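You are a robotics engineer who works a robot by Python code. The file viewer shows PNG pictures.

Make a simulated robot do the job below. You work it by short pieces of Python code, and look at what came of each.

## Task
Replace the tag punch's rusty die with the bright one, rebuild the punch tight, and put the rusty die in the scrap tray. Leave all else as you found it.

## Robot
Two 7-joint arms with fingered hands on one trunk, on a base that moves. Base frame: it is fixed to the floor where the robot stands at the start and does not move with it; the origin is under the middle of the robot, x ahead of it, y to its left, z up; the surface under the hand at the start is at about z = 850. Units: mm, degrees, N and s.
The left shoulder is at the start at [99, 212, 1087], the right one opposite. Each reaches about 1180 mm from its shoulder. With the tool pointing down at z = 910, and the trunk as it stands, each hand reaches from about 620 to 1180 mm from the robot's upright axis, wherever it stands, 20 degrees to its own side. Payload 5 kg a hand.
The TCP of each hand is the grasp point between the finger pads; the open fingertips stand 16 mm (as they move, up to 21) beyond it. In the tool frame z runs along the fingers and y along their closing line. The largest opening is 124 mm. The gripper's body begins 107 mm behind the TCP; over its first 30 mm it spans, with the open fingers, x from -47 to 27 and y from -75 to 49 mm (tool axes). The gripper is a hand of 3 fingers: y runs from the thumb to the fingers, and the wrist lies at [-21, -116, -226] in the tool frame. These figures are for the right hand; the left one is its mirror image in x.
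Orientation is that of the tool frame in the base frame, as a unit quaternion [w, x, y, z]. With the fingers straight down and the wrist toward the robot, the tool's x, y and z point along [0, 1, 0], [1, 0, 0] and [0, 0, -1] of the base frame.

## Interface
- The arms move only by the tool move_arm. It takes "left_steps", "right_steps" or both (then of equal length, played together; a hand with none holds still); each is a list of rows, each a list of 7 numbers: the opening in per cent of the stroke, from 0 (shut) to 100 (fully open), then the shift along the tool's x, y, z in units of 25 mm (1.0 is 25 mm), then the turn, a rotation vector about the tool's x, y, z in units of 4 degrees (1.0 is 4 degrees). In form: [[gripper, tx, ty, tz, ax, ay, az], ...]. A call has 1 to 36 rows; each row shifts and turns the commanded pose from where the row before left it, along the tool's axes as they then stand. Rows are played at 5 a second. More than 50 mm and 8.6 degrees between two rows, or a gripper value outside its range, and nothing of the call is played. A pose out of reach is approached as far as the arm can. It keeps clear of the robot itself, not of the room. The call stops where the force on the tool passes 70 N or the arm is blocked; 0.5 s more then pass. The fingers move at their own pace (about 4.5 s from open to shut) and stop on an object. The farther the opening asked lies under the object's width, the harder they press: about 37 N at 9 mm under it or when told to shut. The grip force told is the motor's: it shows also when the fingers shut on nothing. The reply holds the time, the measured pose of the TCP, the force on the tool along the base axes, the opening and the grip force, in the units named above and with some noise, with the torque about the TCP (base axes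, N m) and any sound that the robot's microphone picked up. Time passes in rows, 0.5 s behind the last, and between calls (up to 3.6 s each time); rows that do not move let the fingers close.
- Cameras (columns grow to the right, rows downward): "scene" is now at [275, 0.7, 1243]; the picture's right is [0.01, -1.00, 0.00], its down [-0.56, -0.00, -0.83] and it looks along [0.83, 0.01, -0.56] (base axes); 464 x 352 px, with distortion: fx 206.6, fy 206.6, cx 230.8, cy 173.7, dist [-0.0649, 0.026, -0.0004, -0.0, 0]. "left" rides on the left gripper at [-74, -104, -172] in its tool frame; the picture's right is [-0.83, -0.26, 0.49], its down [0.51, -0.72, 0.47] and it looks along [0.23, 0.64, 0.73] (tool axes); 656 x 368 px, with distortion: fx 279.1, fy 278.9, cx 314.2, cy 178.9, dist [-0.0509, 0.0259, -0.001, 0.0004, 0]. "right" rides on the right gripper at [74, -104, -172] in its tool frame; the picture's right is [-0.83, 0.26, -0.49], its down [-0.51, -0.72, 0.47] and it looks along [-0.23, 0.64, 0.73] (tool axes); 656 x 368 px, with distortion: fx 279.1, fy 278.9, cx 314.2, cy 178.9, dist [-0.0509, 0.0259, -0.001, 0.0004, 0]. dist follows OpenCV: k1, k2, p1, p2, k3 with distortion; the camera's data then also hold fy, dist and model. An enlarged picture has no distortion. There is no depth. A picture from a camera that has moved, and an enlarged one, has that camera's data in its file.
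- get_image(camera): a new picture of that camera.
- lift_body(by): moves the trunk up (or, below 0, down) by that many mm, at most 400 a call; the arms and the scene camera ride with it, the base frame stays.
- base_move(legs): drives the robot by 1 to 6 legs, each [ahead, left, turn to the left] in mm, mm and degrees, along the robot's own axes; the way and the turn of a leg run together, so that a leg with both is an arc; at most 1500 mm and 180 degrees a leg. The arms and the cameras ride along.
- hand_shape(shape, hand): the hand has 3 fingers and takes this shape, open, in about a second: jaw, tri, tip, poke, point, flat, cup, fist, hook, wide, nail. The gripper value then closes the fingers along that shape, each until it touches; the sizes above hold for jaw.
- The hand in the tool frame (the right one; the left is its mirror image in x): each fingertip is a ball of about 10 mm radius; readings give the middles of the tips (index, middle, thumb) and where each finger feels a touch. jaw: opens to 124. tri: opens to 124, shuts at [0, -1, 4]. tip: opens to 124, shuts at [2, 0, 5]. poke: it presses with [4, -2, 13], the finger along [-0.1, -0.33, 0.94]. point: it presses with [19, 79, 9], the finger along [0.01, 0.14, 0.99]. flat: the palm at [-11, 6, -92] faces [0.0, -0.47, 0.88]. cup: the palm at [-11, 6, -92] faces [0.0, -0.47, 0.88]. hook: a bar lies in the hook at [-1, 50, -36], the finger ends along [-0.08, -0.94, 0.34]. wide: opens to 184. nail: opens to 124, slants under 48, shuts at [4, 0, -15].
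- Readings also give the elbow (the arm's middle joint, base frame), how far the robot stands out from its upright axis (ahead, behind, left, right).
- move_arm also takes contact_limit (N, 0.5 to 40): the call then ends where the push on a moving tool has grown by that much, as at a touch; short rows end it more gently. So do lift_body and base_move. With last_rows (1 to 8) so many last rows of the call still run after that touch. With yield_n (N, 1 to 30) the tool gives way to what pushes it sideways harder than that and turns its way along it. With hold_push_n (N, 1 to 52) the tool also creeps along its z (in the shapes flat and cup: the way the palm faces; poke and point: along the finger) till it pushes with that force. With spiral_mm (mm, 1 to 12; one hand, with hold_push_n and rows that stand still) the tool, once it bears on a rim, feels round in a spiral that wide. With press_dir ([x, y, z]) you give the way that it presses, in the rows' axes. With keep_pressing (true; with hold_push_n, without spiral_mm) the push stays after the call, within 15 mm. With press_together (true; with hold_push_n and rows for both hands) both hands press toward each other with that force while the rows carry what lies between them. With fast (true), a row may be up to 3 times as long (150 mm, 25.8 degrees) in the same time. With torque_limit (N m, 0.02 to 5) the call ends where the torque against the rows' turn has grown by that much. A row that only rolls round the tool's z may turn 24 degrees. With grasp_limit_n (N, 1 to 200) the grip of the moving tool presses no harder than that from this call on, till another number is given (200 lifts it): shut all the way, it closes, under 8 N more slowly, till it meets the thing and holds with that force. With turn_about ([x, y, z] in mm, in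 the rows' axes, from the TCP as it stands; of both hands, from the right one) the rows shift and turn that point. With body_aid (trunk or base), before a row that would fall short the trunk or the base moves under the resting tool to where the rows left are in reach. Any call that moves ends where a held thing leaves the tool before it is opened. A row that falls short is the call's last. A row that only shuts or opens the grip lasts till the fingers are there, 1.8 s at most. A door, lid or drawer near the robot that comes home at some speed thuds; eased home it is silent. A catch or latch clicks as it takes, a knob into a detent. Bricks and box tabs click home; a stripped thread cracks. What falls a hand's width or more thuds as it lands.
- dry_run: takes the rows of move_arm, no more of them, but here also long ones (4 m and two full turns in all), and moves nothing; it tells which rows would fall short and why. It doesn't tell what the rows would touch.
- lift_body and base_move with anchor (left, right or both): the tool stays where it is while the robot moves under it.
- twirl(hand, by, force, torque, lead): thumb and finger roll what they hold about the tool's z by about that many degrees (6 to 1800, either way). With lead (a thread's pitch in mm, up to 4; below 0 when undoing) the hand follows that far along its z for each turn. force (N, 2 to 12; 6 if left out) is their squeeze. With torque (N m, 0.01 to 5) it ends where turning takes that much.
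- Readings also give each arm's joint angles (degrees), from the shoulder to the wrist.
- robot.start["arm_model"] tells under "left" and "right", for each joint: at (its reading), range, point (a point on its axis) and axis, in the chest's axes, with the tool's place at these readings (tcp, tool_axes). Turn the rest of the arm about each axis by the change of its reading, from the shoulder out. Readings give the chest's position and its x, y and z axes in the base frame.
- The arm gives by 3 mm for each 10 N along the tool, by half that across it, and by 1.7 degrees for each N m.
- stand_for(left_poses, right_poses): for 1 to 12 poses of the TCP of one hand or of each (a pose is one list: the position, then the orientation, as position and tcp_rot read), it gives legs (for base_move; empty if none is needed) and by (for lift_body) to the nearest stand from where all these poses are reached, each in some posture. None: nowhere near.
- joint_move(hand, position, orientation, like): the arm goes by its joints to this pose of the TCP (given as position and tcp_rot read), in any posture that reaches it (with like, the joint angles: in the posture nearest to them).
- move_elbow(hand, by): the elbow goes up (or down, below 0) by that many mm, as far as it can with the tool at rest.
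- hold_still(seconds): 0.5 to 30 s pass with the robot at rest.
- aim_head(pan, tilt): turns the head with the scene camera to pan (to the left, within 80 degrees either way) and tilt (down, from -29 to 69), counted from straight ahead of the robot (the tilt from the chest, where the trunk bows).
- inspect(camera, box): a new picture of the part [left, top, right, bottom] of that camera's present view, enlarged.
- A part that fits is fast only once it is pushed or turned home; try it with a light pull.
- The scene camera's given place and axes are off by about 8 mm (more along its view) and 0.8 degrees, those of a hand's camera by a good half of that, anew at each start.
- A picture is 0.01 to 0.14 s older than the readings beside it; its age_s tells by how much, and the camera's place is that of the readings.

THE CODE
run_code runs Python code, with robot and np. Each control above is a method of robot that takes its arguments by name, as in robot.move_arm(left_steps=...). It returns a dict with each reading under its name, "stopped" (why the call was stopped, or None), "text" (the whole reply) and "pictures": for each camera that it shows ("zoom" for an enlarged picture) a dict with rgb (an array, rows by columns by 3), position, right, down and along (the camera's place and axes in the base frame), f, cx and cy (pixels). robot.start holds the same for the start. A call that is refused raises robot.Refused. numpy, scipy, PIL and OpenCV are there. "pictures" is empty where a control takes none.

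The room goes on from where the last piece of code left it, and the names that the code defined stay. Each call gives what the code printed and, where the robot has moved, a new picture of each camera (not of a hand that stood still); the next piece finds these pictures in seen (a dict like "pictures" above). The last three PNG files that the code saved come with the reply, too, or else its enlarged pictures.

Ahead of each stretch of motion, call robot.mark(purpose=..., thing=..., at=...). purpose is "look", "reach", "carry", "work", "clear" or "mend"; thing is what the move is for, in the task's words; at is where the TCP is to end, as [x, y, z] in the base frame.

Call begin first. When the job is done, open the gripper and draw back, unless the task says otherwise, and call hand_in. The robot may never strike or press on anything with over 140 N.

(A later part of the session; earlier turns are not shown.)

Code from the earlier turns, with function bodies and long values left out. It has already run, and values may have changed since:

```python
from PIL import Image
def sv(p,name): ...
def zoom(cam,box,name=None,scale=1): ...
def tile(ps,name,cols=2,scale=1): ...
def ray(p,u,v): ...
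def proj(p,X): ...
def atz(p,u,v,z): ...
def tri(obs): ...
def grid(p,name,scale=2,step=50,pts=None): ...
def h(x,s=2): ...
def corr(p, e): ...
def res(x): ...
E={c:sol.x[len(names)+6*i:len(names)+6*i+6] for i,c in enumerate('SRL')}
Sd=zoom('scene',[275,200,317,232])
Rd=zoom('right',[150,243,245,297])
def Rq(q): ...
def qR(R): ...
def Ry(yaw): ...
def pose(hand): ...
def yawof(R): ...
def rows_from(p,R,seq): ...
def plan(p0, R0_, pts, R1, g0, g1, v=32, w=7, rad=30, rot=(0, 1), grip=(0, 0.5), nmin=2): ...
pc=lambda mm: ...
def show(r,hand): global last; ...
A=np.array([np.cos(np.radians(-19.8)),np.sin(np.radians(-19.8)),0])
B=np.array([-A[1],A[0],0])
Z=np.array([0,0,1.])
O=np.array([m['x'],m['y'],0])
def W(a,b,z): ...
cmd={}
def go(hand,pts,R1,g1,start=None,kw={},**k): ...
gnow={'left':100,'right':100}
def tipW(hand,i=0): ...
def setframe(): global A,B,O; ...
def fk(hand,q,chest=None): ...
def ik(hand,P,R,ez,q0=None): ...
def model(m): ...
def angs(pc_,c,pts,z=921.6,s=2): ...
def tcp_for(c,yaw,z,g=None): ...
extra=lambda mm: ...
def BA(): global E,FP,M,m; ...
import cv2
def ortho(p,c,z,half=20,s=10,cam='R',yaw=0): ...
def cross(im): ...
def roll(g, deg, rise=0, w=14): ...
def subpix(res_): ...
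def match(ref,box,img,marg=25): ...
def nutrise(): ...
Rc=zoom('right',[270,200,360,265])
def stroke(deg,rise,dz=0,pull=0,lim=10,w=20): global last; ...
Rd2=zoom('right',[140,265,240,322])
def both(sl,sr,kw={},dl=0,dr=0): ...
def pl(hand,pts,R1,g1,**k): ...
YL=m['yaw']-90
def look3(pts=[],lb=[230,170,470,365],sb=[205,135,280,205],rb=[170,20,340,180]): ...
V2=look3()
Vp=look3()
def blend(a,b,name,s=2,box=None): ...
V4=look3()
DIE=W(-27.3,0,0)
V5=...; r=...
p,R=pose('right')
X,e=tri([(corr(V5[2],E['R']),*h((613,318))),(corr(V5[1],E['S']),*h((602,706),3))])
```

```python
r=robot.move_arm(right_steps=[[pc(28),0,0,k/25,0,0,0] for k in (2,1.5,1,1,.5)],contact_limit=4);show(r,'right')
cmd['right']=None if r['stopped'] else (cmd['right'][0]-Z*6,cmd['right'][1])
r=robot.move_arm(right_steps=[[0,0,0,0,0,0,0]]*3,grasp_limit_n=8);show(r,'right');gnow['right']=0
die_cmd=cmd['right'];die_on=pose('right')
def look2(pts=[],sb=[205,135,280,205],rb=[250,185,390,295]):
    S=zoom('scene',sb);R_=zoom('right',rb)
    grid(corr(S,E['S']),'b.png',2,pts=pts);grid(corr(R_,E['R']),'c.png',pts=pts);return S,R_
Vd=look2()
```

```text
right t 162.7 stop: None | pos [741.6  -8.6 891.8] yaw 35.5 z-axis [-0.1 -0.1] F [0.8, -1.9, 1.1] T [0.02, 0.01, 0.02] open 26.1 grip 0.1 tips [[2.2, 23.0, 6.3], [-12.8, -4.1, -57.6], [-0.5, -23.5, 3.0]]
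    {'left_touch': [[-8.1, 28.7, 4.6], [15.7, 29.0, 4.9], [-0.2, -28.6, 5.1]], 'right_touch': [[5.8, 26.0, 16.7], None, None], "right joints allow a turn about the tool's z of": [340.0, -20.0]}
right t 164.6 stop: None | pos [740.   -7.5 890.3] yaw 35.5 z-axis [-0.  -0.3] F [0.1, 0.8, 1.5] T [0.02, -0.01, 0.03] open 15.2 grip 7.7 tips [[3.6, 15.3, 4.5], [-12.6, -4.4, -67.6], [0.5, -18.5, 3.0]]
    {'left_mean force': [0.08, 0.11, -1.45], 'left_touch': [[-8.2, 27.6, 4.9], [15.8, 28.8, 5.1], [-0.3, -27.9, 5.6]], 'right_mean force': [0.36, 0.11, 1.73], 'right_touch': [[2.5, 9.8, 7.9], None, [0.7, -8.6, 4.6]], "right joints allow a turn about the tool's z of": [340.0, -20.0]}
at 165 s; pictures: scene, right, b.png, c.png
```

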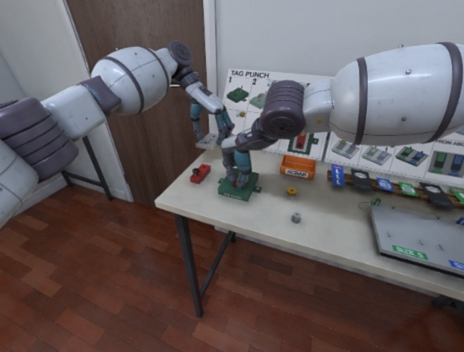

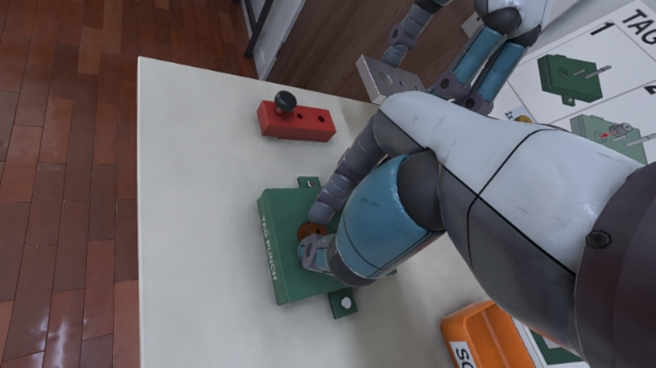

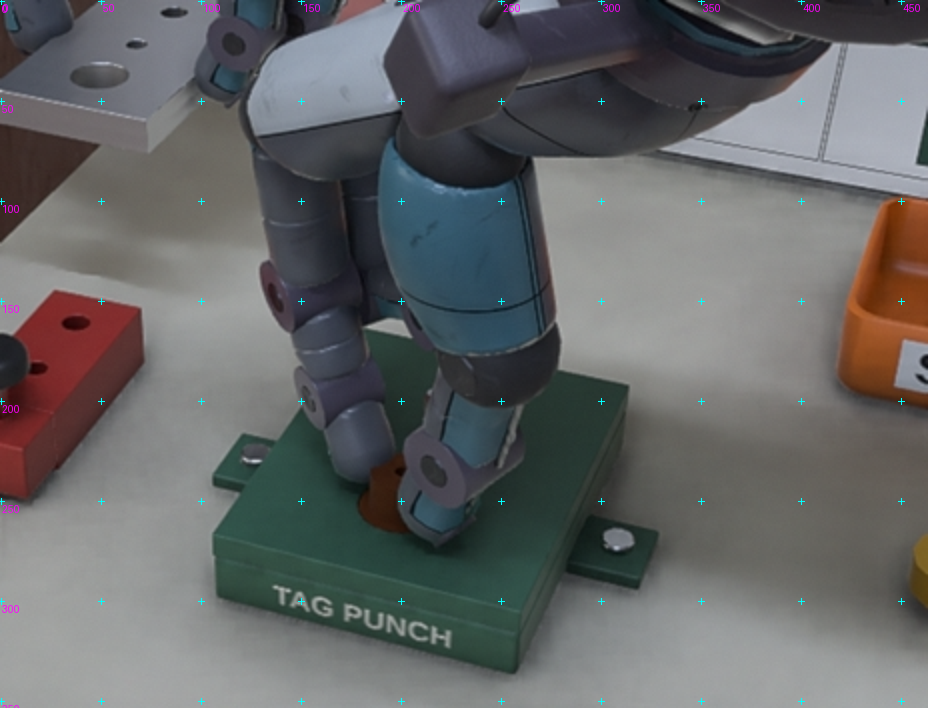

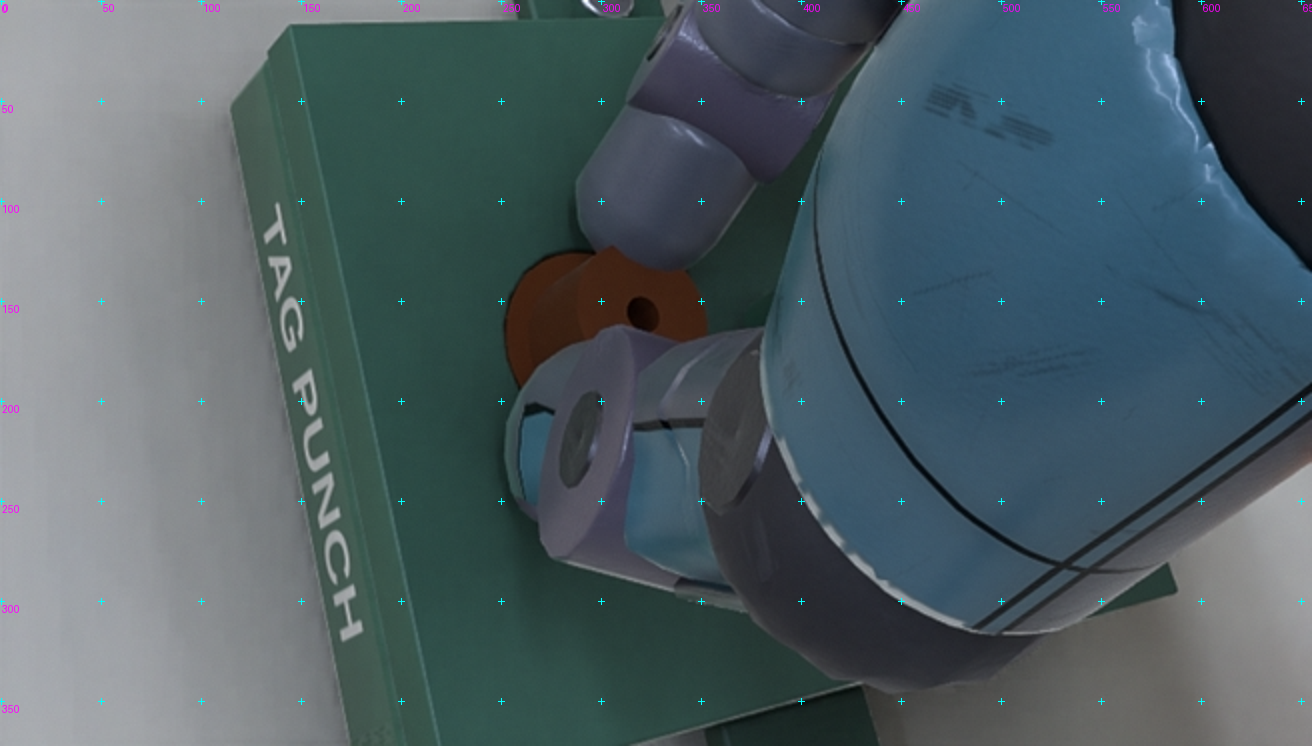

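```python
robot.mark(purpose='carry',thing='rusty die to the scrap tray',at=[858,-215,878])
r=go('right',[cmd['right'][0]+Z*14],None,0,v=4,kw=dict(contact_limit=8))
Vd2=look2()
Str=zoom('scene',[265,145,330,195]);grid(Str,'a.png',3)
```

```text
right t 166.1 stop: None | pos [740.7  -9.2 904.3] yaw 35.5 z-axis [-0.2 -0.3] F [0.9, 0.0, -1.1] T [0.01, 0.0, 0.01] open 15.1 grip 7.7 tips [[3.6, 15.3, 4.5], [-12.8, -3.6, -70.7], [0.0, -17.1, 3.1]]
    {'left_touch': [[-9.5, 28.0, 4.0], [15.7, 28.1, 4.9], [0.7, -28.5, 4.8]], 'right_touch': [[0.8, 8.5, 5.3], None, [1.8, -8.5, 4.6]], "right joints allow a turn about the tool's z of": [340.0, -20.0]}
at 166 s; pictures: scene, right, b.png, c.png, a.png
```

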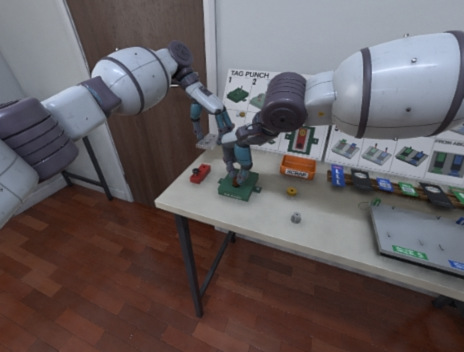

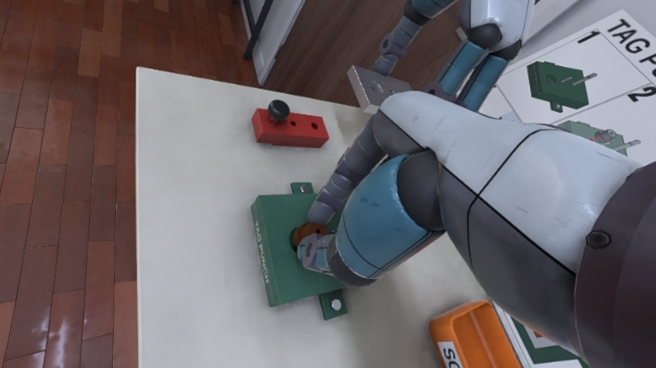

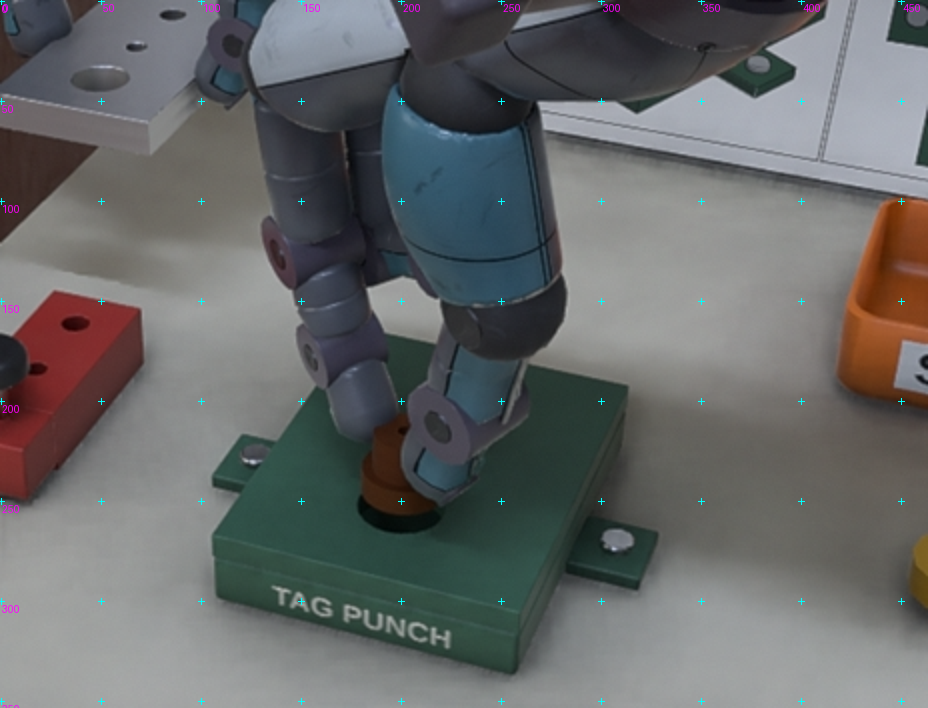

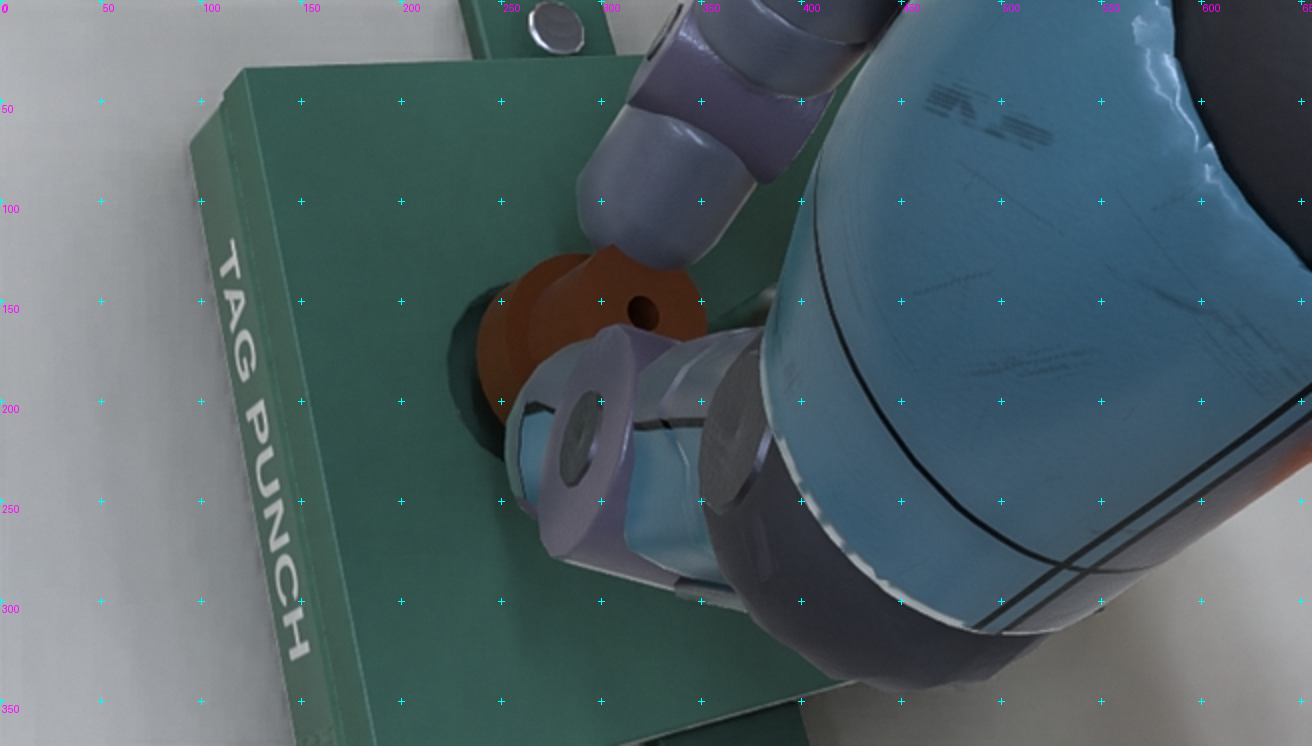

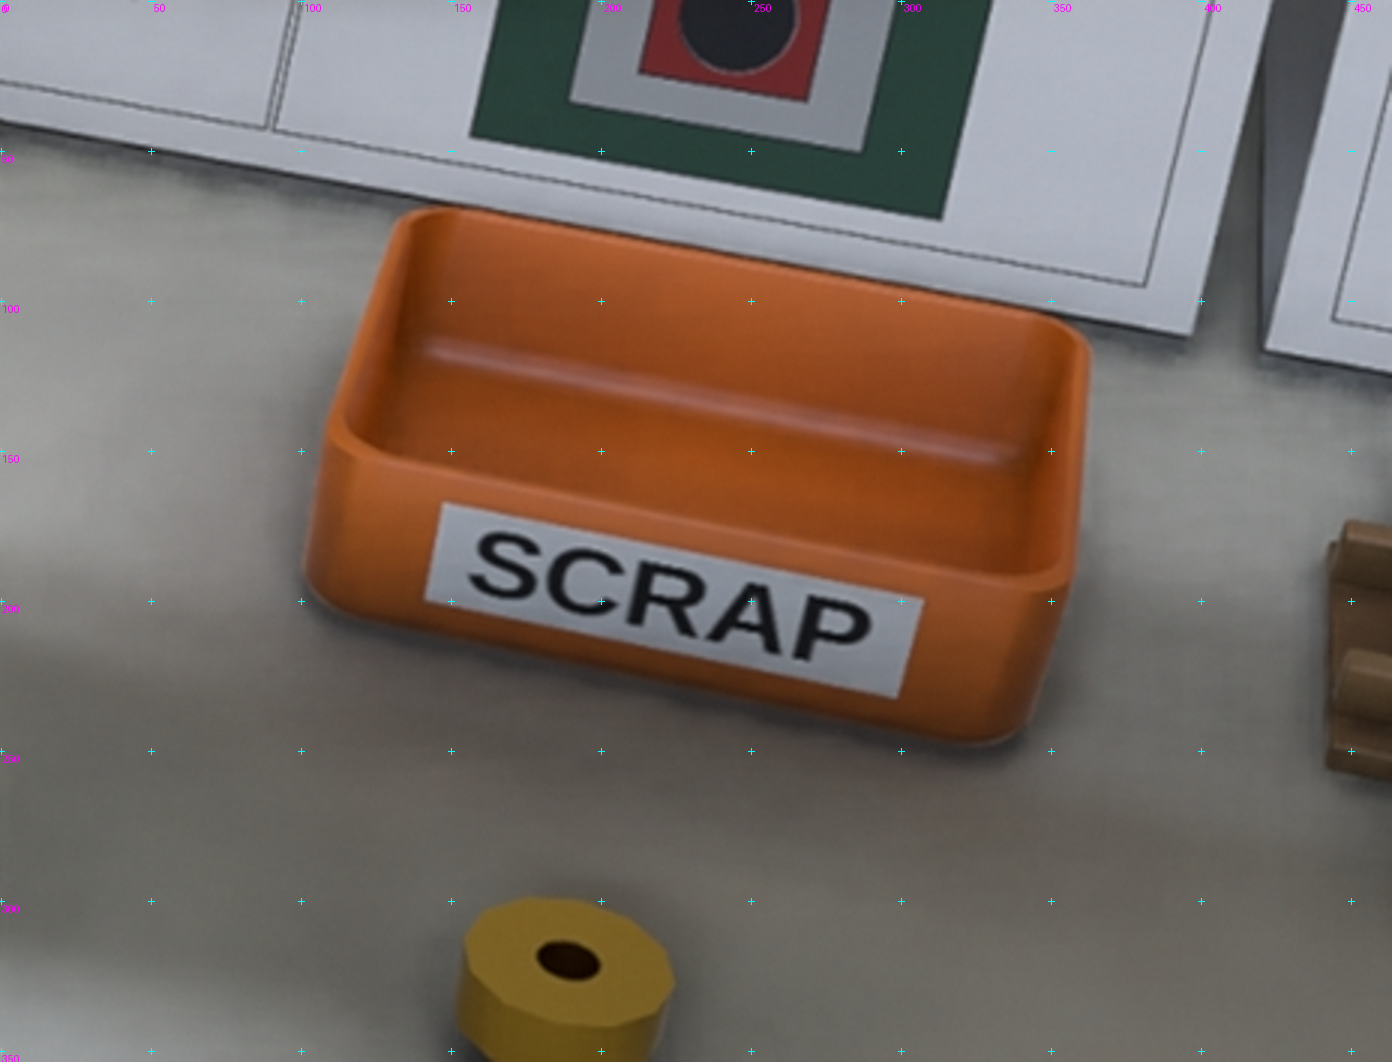

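```python
q=corr(Str,E['S'])
def ab(X): return np.array([(X-O)@A,(X-O)@B,X[2]])
print([ab(atz(q,*h(pt,3),851)) for pt in [(370,620),(950,742)]])
for z in (880,885,890):print(z,[ab(atz(q,*h(pt,3),z)) for pt in [(320,452),(1075,602),(400,200),(1092,322)]])
print(ab(atz(q,*h((1190,335),3),851)))
for yaw in (20,28,33):
    rows=rows_from(*cmd['right'],pl('right',[W(148,-157,935),W(148,-157,878)],Ry(yaw),0));print(yaw,robot.dry_run(right_steps=rows)['text'][:150])
X,e=tri([(corr(Rd2,E['R']),*h((661,340))),(corr(Sd,E['S']),*h((488,312))),(corr(Rd,E['R']),*h((684,338)))]);print(X,e,atz(corr(Rd2,E['R']),*h((661,340)),871))
```

```text
[array([ 113.5 , -112.55,  851.  ]), array([ 113.33, -199.76,  851.  ])]
880 [array([ 112.61, -100.67,  880.  ]), array([ 112.63, -211.01,  880.  ]), array([197.57, -99.57, 880.  ]), array([ 198.66, -210.53,  880.  ])]
885 [array([ 104.44, -101.35,  885.  ]), array([ 104.45, -210.14,  885.  ]), array([ 188.2 , -100.26,  885.  ]), array([ 189.27, -209.67,  885.  ])]
890 [array([  96.26, -102.03,  890.  ]), array([  96.27, -209.27,  890.  ]), array([ 178.83, -100.96,  890.  ]), array([ 179.89, -208.81,  890.  ])]
[ 254.8  -231.66  851.  ]
20 every row is in reach
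right fingertips at the last pose, as now bent (base frame): [[863.0, -209.0, 873.0], [851.0, -230.0, 950.0], [834.0, -223.0, 87
28 every row is in reach
right fingertips at the last pose, as now bent (base frame): [[862.0, -207.0, 873.0], [853.0, -230.0, 950.0], [835.0, -225.0, 87
33 every row is in reach
right fingertips at the last pose, as now bent (base frame): [[861.0, -206.0, 873.0], [854.0, -229.0, 950.0], [836.0, -226.0, 87
[ 630.31 -158.31  869.75] [1.1, 0.6, 0.5] [ 629.28 -159.11  871.  ]
at 166 s; pictures: scene
```

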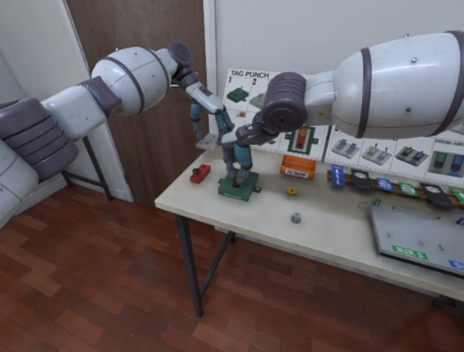

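```python
die_above=cmd['right']
T=W(154,-155,0)
r=go('right',[W(-27,-12,926),W(10,-85,930),T+Z*930,T+Z*882],Ry(28),0,rad=35,v=30);print(r['right_elbow'])
r=robot.move_arm(right_steps=[[0,0,0,1/25,0,0,0]]*6,contact_limit=2.5);show(r,'right')
cmd['right']=(np.r_[cmd['right'][0][:2],pose('right')[0][2] if r['stopped'] else 876],cmd['right'][1])
_=look2(sb=[260,130,340,195],rb=[200,150,440,350])
```

```text
right t 169.3 stop: None | pos [ 854.8 -217.2  882. ] yaw 28.1 z-axis [-0.1 -0.2] F [0.3, 0.1, 0.2] T [-0.01, 0.01, 0.0] open 15.1 grip 7.9 tips [[3.6, 15.3, 4.5], [-12.8, -3.6, -70.7], [0.0, -17.1, 3.1]]
    {'left_touch': [[-9.1, 28.2, 4.6], [16.4, 28.0, 4.7], [0.5, -27.7, 4.9]], 'right_touch': [[0.3, 7.9, 5.3], None, [2.2, -10.1, 4.8]], "right joints allow a turn about the tool's z of": [350.0, 0.0]}
[417.7, -558.6, 1175.1]
right t 171.4 stop: stopped in row 6 (right hand): the force on the tool changed by as much as was asked; the commanded pose now lies on the row's line, as far along as the tool got | pos [ 855.8 -216.8  878.3] yaw 28.1 z-axis [-0.1 -0.2] F [-0.3, -0.1, 1.5] T [-0.01, 0.02, -0.04] open 15.8 grip 8.4 tips [[4.3, 13.9, 5.2], [-12.8, -3.6, -70.7], [-0.7, -18.2, 2.3]]
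    {'left_touch': [[-7.9, 28.2, 4.8], [15.9, 28.7, 4.6], [0.5, -27.5, 4.8]], 'right_touch': [[2.1, 7.4, 4.8], None, [1.0, -10.2, 3.9]], "right joints allow a turn about the tool's z of": [350.0, 0.0], 'stopped in row 6 (right hand)': "the force on the tool changed by as much as was asked; the commanded pose now lies on the row's line, as far along as the tool got"}
at 171 s; pictures: scene, right, b.png, c.png
```

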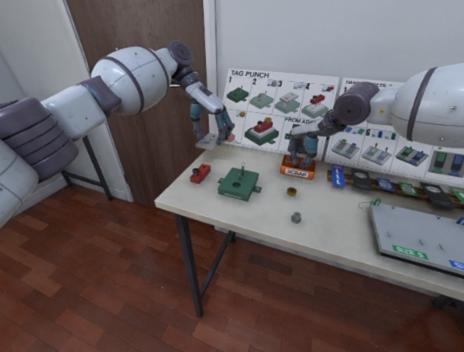

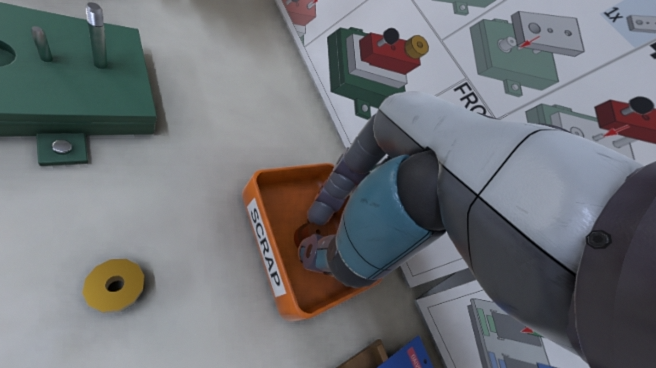

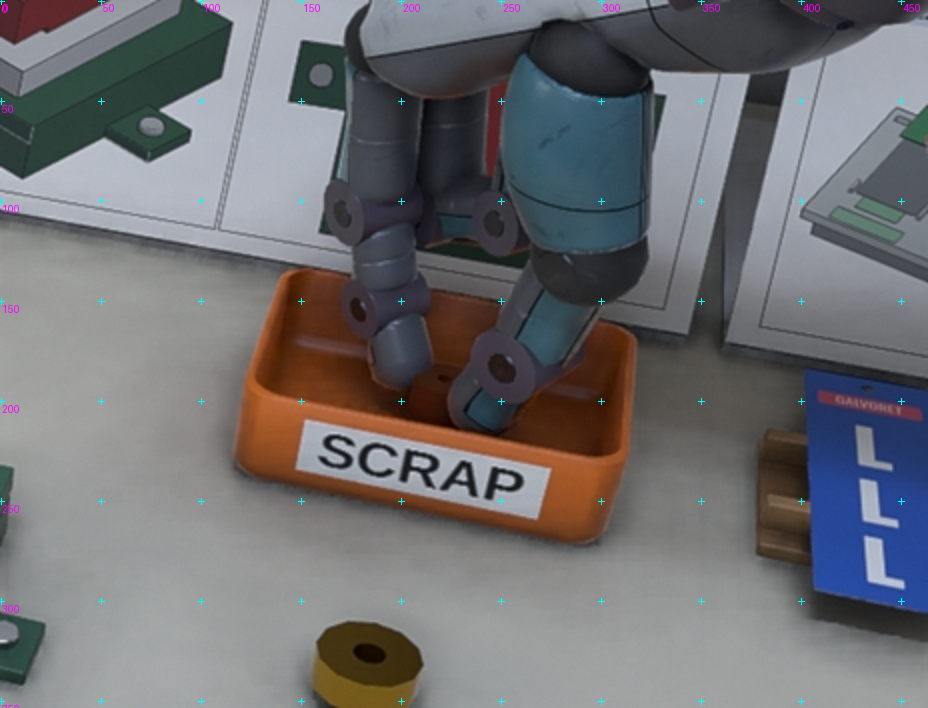

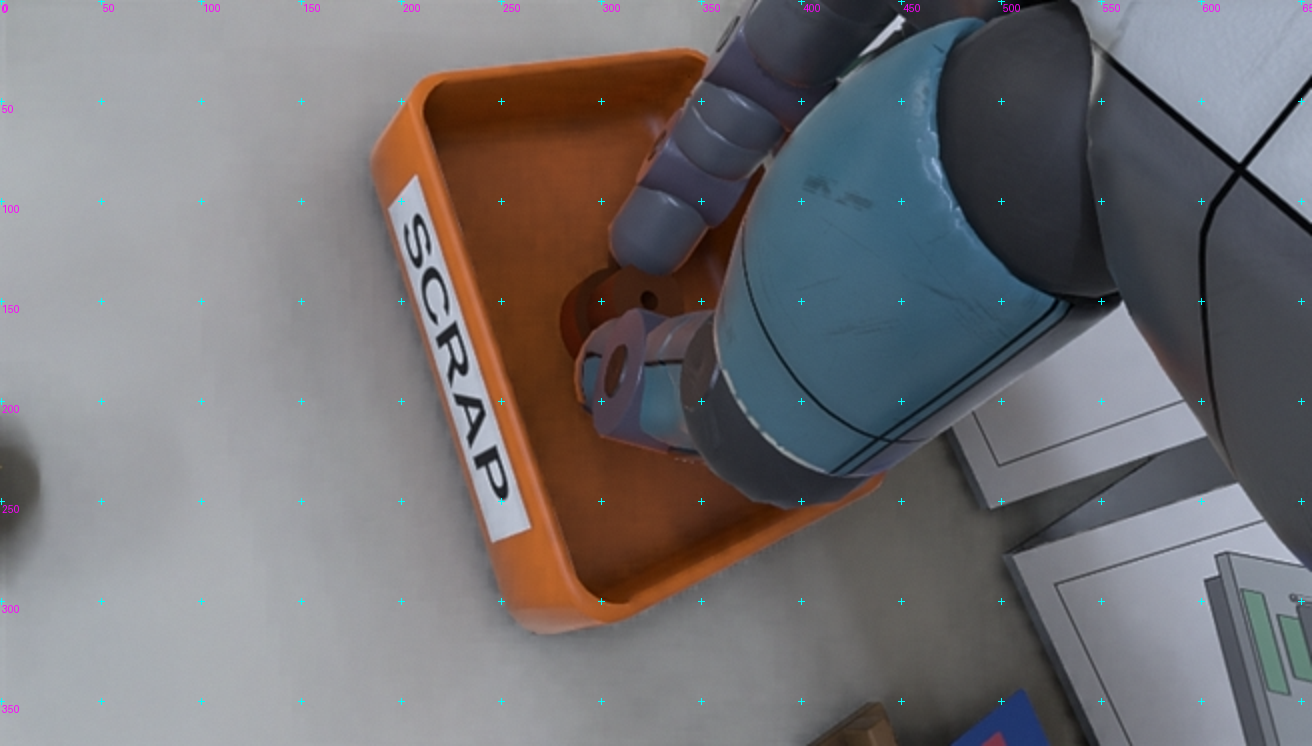

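```python
Sempty=zoom('scene',[205,135,280,205],'a.png',2)
robot.mark(purpose='clear',thing='rusty die',at=list(T+Z*920))
r=robot.move_arm(right_steps=[[pc(27),0,0,0,0,0,0]]);show(r,'right');gnow['right']=pc(27)
GD=np.array([1.5,-.3,0]);BD=np.array([629.8,-158.6,0]);t=tcp_for(BD,35.5,874,GD)
robot.mark(purpose='reach',thing='bright die',at=list(t))
r=go('right',[T+Z*925,t+Z*48,t],Ry(35.5),pc(27),rad=25,v=28);print(r['right_elbow'],t)
Vb=look2(sb=[262,180,330,235])
```

```text
right t 172.9 stop: None | pos [ 855.9 -216.6  877.9] yaw 28.1 z-axis [-0.1 -0.2] F [0.1, 0.2, 0.5] T [0.03, 0.01, -0.01] open 28.7 grip 0.0 tips [[2.3, 22.4, 5.5], [-11.6, -5.5, -60.0], [-0.5, -23.9, 3.5]]
    {'left_mean force': [0.14, 0.09, -1.66], 'left_touch': [[-8.5, 28.8, 4.7], [15.4, 29.2, 4.1], [-0.8, -27.8, 4.9]], 'right_mean force': [-0.24, -0.05, 0.59], "right joints allow a turn about the tool's z of": [350.0, 0.0]}
right t 176.5 stop: None | pos [ 632.  -160.1  872.8] yaw 35.4 z-axis [-0.  -0.5] F [-0.3, -0.6, -0.2] T [0.0, 0.02, 0.03] open 28.5 grip 0.1 tips [[2.3, 22.4, 5.5], [-11.9, -3.7, -56.6], [-0.5, -23.9, 3.5]]
    {'left_touch': [[-7.2, 28.2, 4.5], [16.0, 28.7, 5.4], [-0.1, -28.2, 5.2]], "right joints allow a turn about the tool's z of": [330.0, -10.0]}
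[332.1, -623.6, 1158.1] [ 630.92 -159.65  874.  ]
at 176 s; pictures: scene, right, a.png, b.png, c.png
```

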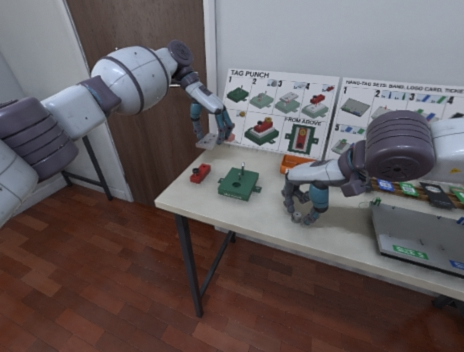

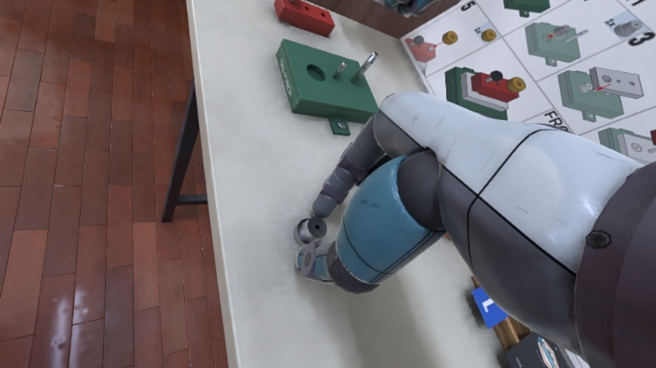

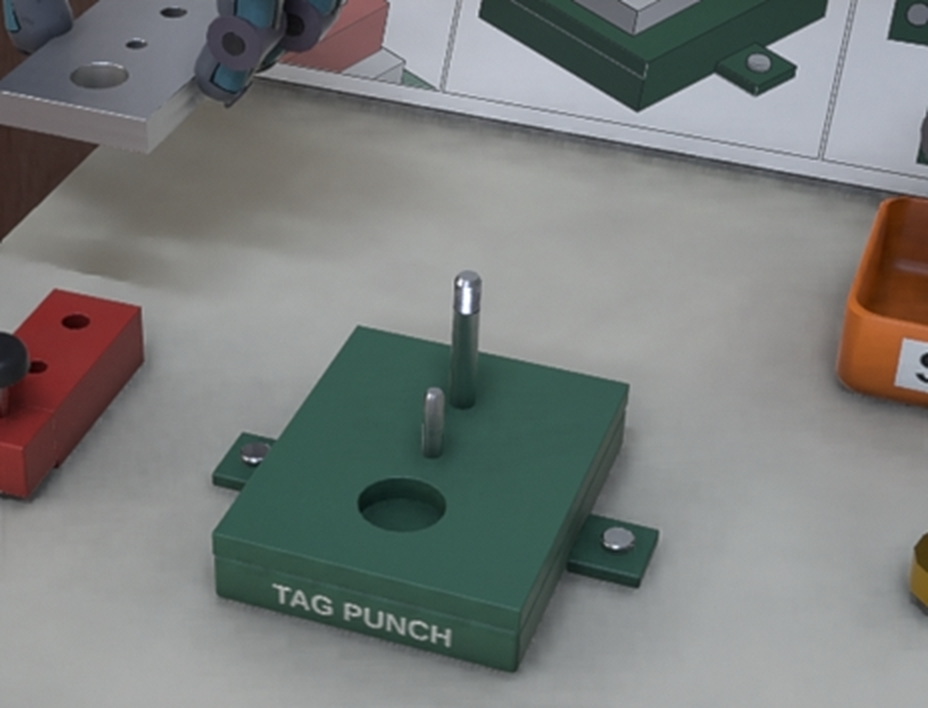

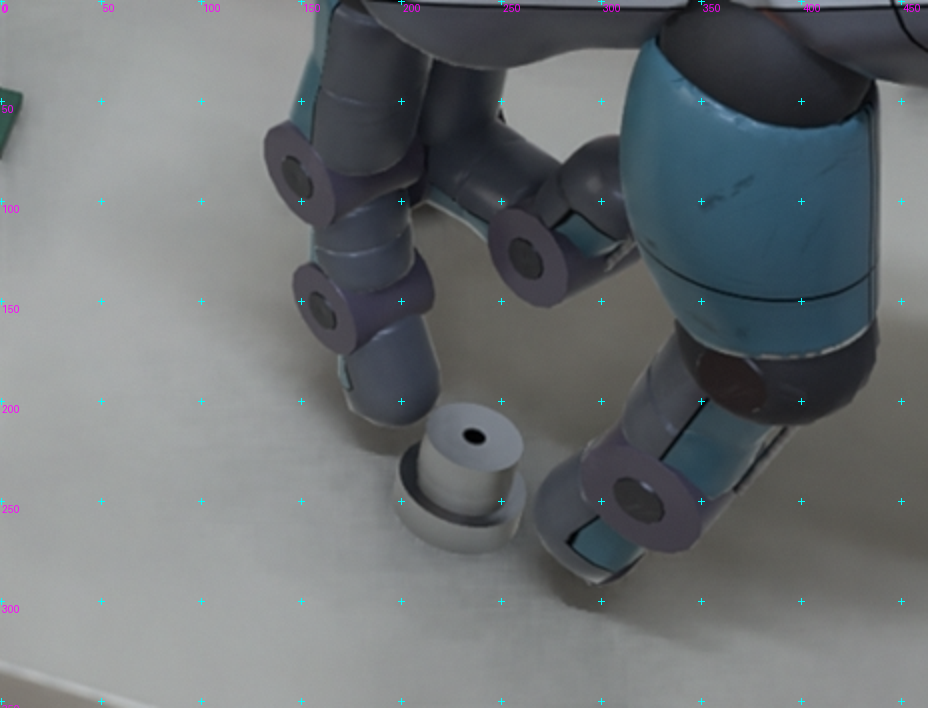

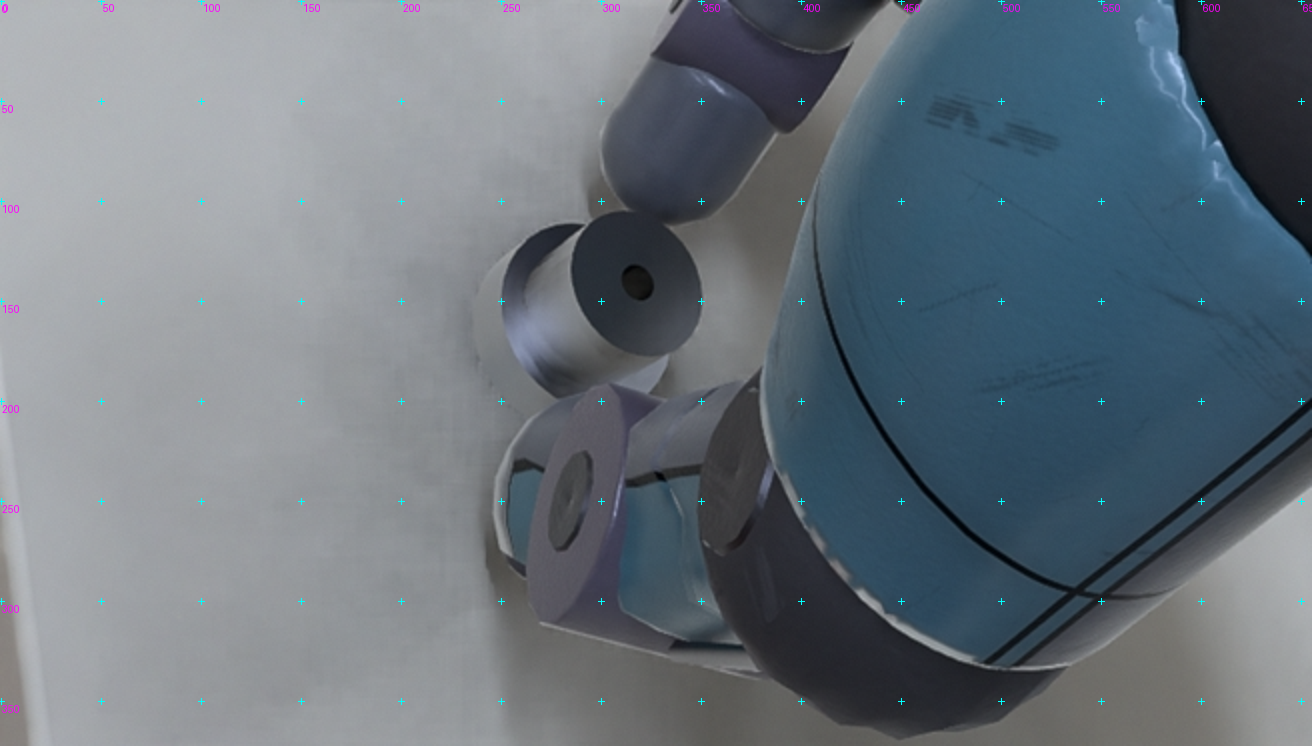

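```python
def intool(p,hand):
    # the picture's camera, expressed in the tool frame
    s=robot.start['pictures'][hand];R=Rq(robot.start[hand+'_tcp_rot']);q=dict(p)
    q['position']=np.array([74. if hand=='right' else -74.,-104,-172])
    for k in('right','down','along'): q[k]=R.inv().apply(np.array(s[k]))
    return corr(q,E[hand[0].upper()])
print('rusty',atz(intool(Vd[1],'right'),*h((643,314)),4.4))
for z in (2,3,4):print('bright',atz(intool(Vb[1],'right'),*h((638,283)),z))
p,R=pose('right');X,e=tri([(corr(Vb[1],E['R']),*h((638,283))),(corr(Vb[0],E['S']),*h((475,436)))]);print(X,e,R.inv().apply(X-p))
```

```text
rusty [-0.38 -0.66  4.4 ]
bright [2.36 1.27 2.  ]
bright [1.95 1.9  3.  ]
bright [1.55 2.53 4.  ]
[ 632.21 -158.17  868.86] [0.3, 0.3] [1.48 1.31 3.92]
at 176 s; pictures: none, as the robot has not moved
```

```python
p,R=cmd['right'];q=p+R.apply([.8,2.2,0])
r=robot.move_arm(right_steps=rows_from(p,R,[(q,R,pc(27))]+[(q,R,0)]*4),grasp_limit_n=8);show(r,'right');cmd['right']=(q,R);gnow['right']=0
Vb1=look2(sb=[262,180,330,235]);blend(Vd2[1],Vb1[1],'a.png')
```

```text
right t 178.5 stop: None | pos [ 632.1 -159.6  873.2] yaw 35.4 z-axis [-0.  -0.5] F [-0.3, -0.3, -0.6] T [-0.01, -0.05, 0.01] open 14.6 grip 8.0 tips [[3.4, 13.7, 5.7], [-11.9, -3.6, -68.5], [-0.4, -17.5, 3.0]]
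    {'left_mean force': [-0.21, 0.09, -1.17], 'left_touch': [[-7.6, 28.5, 4.8], [16.0, 29.4, 5.4], [0.3, -28.2, 4.8]], 'right_mean force': [0.06, -0.1, -0.09], 'right_touch': [[1.4, 7.0, 5.1], None, [1.8, -10.2, 2.9]], "right joints allow a turn about the tool's z of": [330.0, -10.0]}
at 179 s; pictures: scene, right, b.png, c.png, a.png
```

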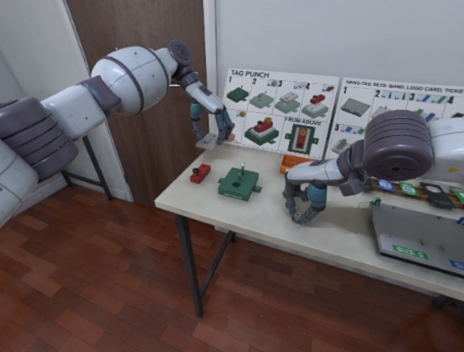

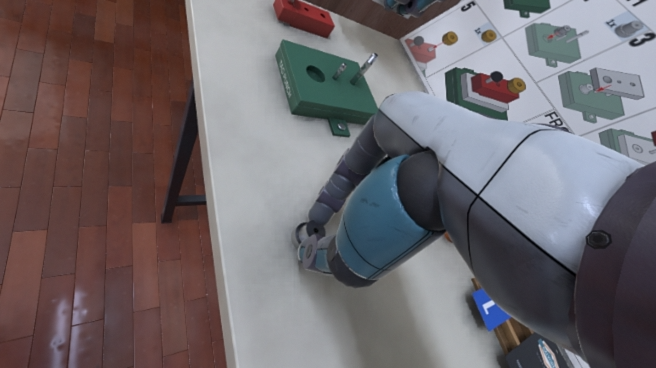

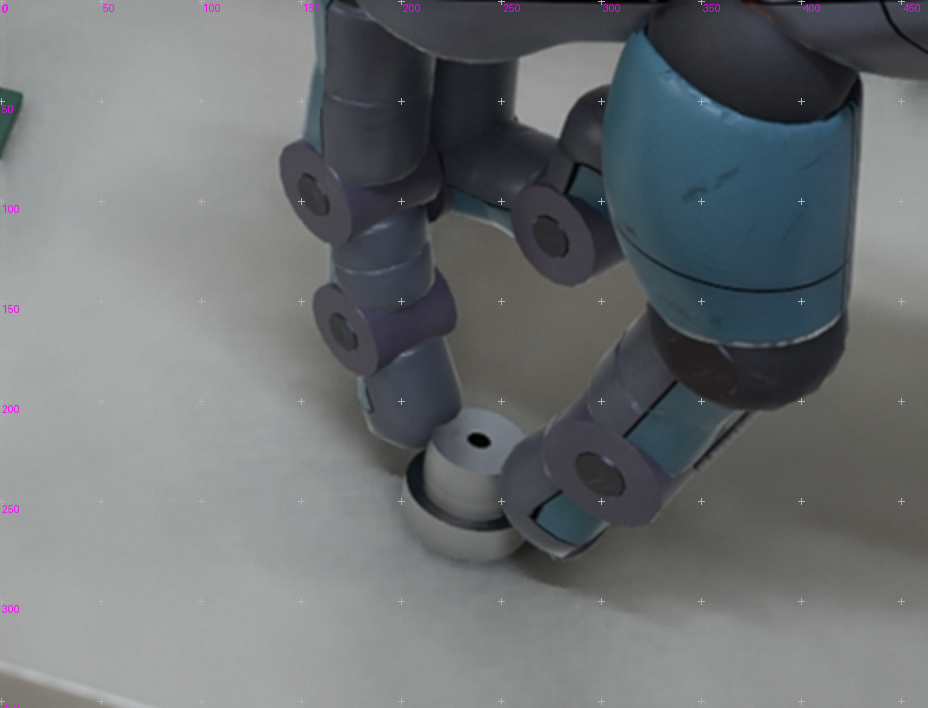

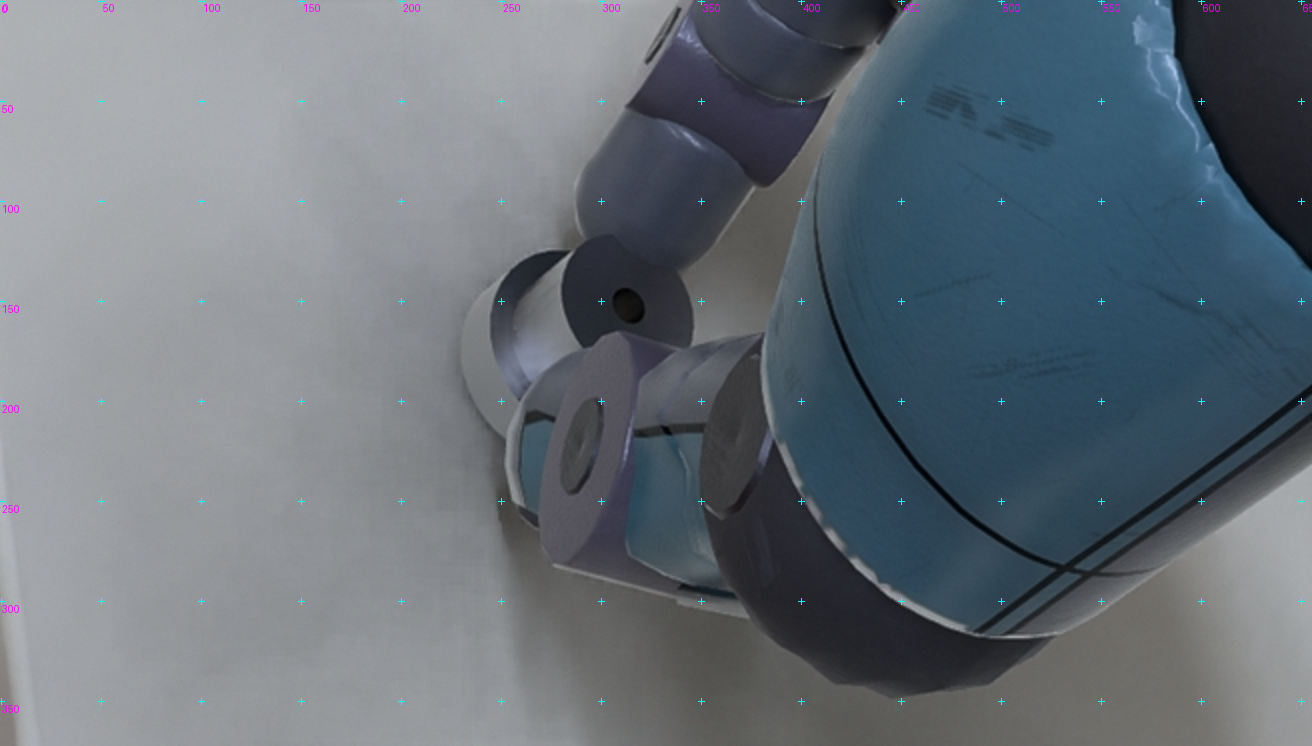

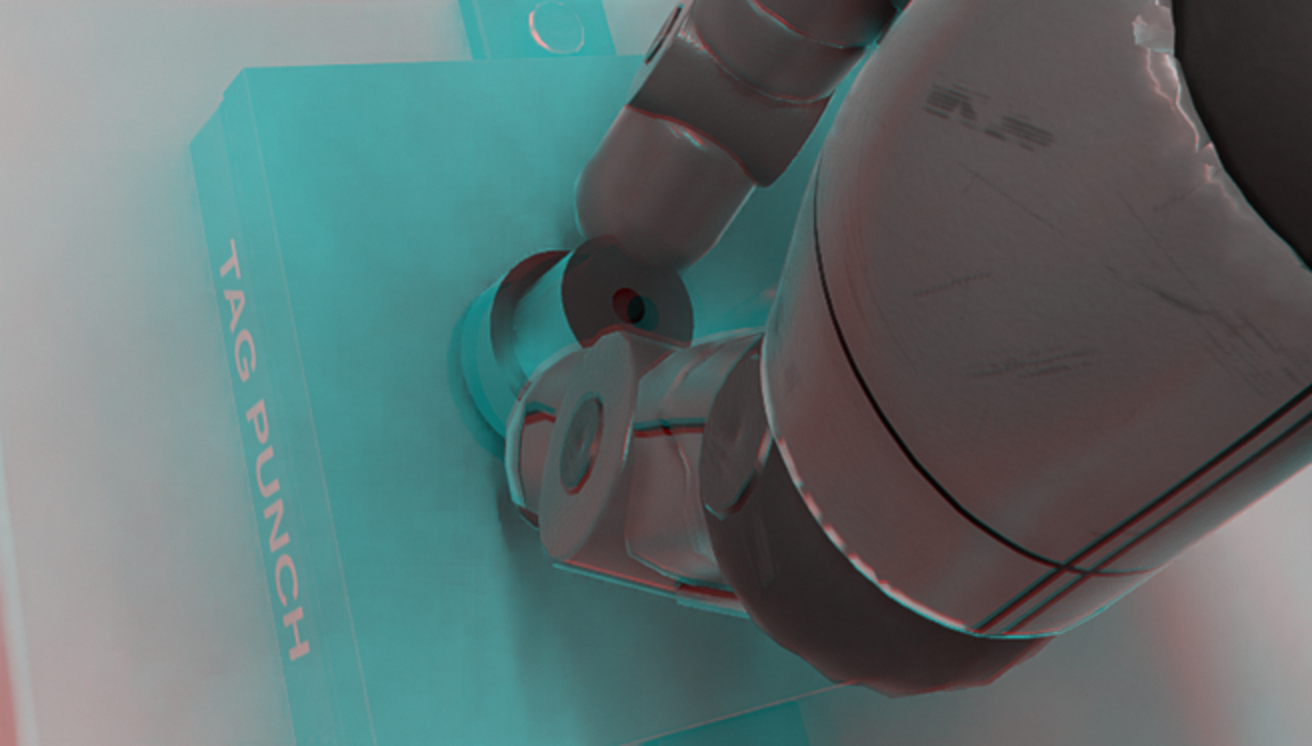

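```python
d=atz(intool(Vb1[1],'right'),*h((628,306)),3)-atz(intool(Vd[1],'right'),*h((643,314)),4.4);d[2]=0;print(d)
t=die_cmd[0]-die_cmd[1].apply(d);t[2]=901
robot.mark(purpose='carry',thing='bright die into its seat',at=list(t-Z*10))
p,R=cmd['right']
r=go('right',[p+Z*42,t+Z*17,t],die_cmd[1],0,rad=22,v=24)
Vb2=look2(sb=[218,160,258,195],rb=[270,205,350,255])
tile([cross(ortho(Vb2[1],DIE,874.6,20,12)),cross(ortho(Vb2[0],DIE,874.6,20,12,'S')),cross(ortho(Sempty,DIE,874.6,20,12,'S'))],'a.png',3)
```

```text
[ 2.7  -0.88  0.  ]
right t 181.6 stop: None | pos [742.5 -10.8 900.4] yaw 35.4 z-axis [-0.2 -0.4] F [0.1, 0.2, -1.2] T [0.0, 0.0, 0.02] open 14.5 grip 8.0 tips [[3.4, 13.7, 5.7], [-12.0, -3.7, -70.7], [-0.4, -17.5, 3.0]]
    {'left_touch': [[-8.1, 27.9, 4.9], [16.7, 28.5, 5.6], [0.1, -27.1, 5.8]], 'right_touch': [[0.3, 7.1, 5.5], None, [1.4, -10.5, 3.1]], "right joints allow a turn about the tool's z of": [340.0, -20.0]}
at 182 s; pictures: scene, right, b.png, c.png, a.png
```

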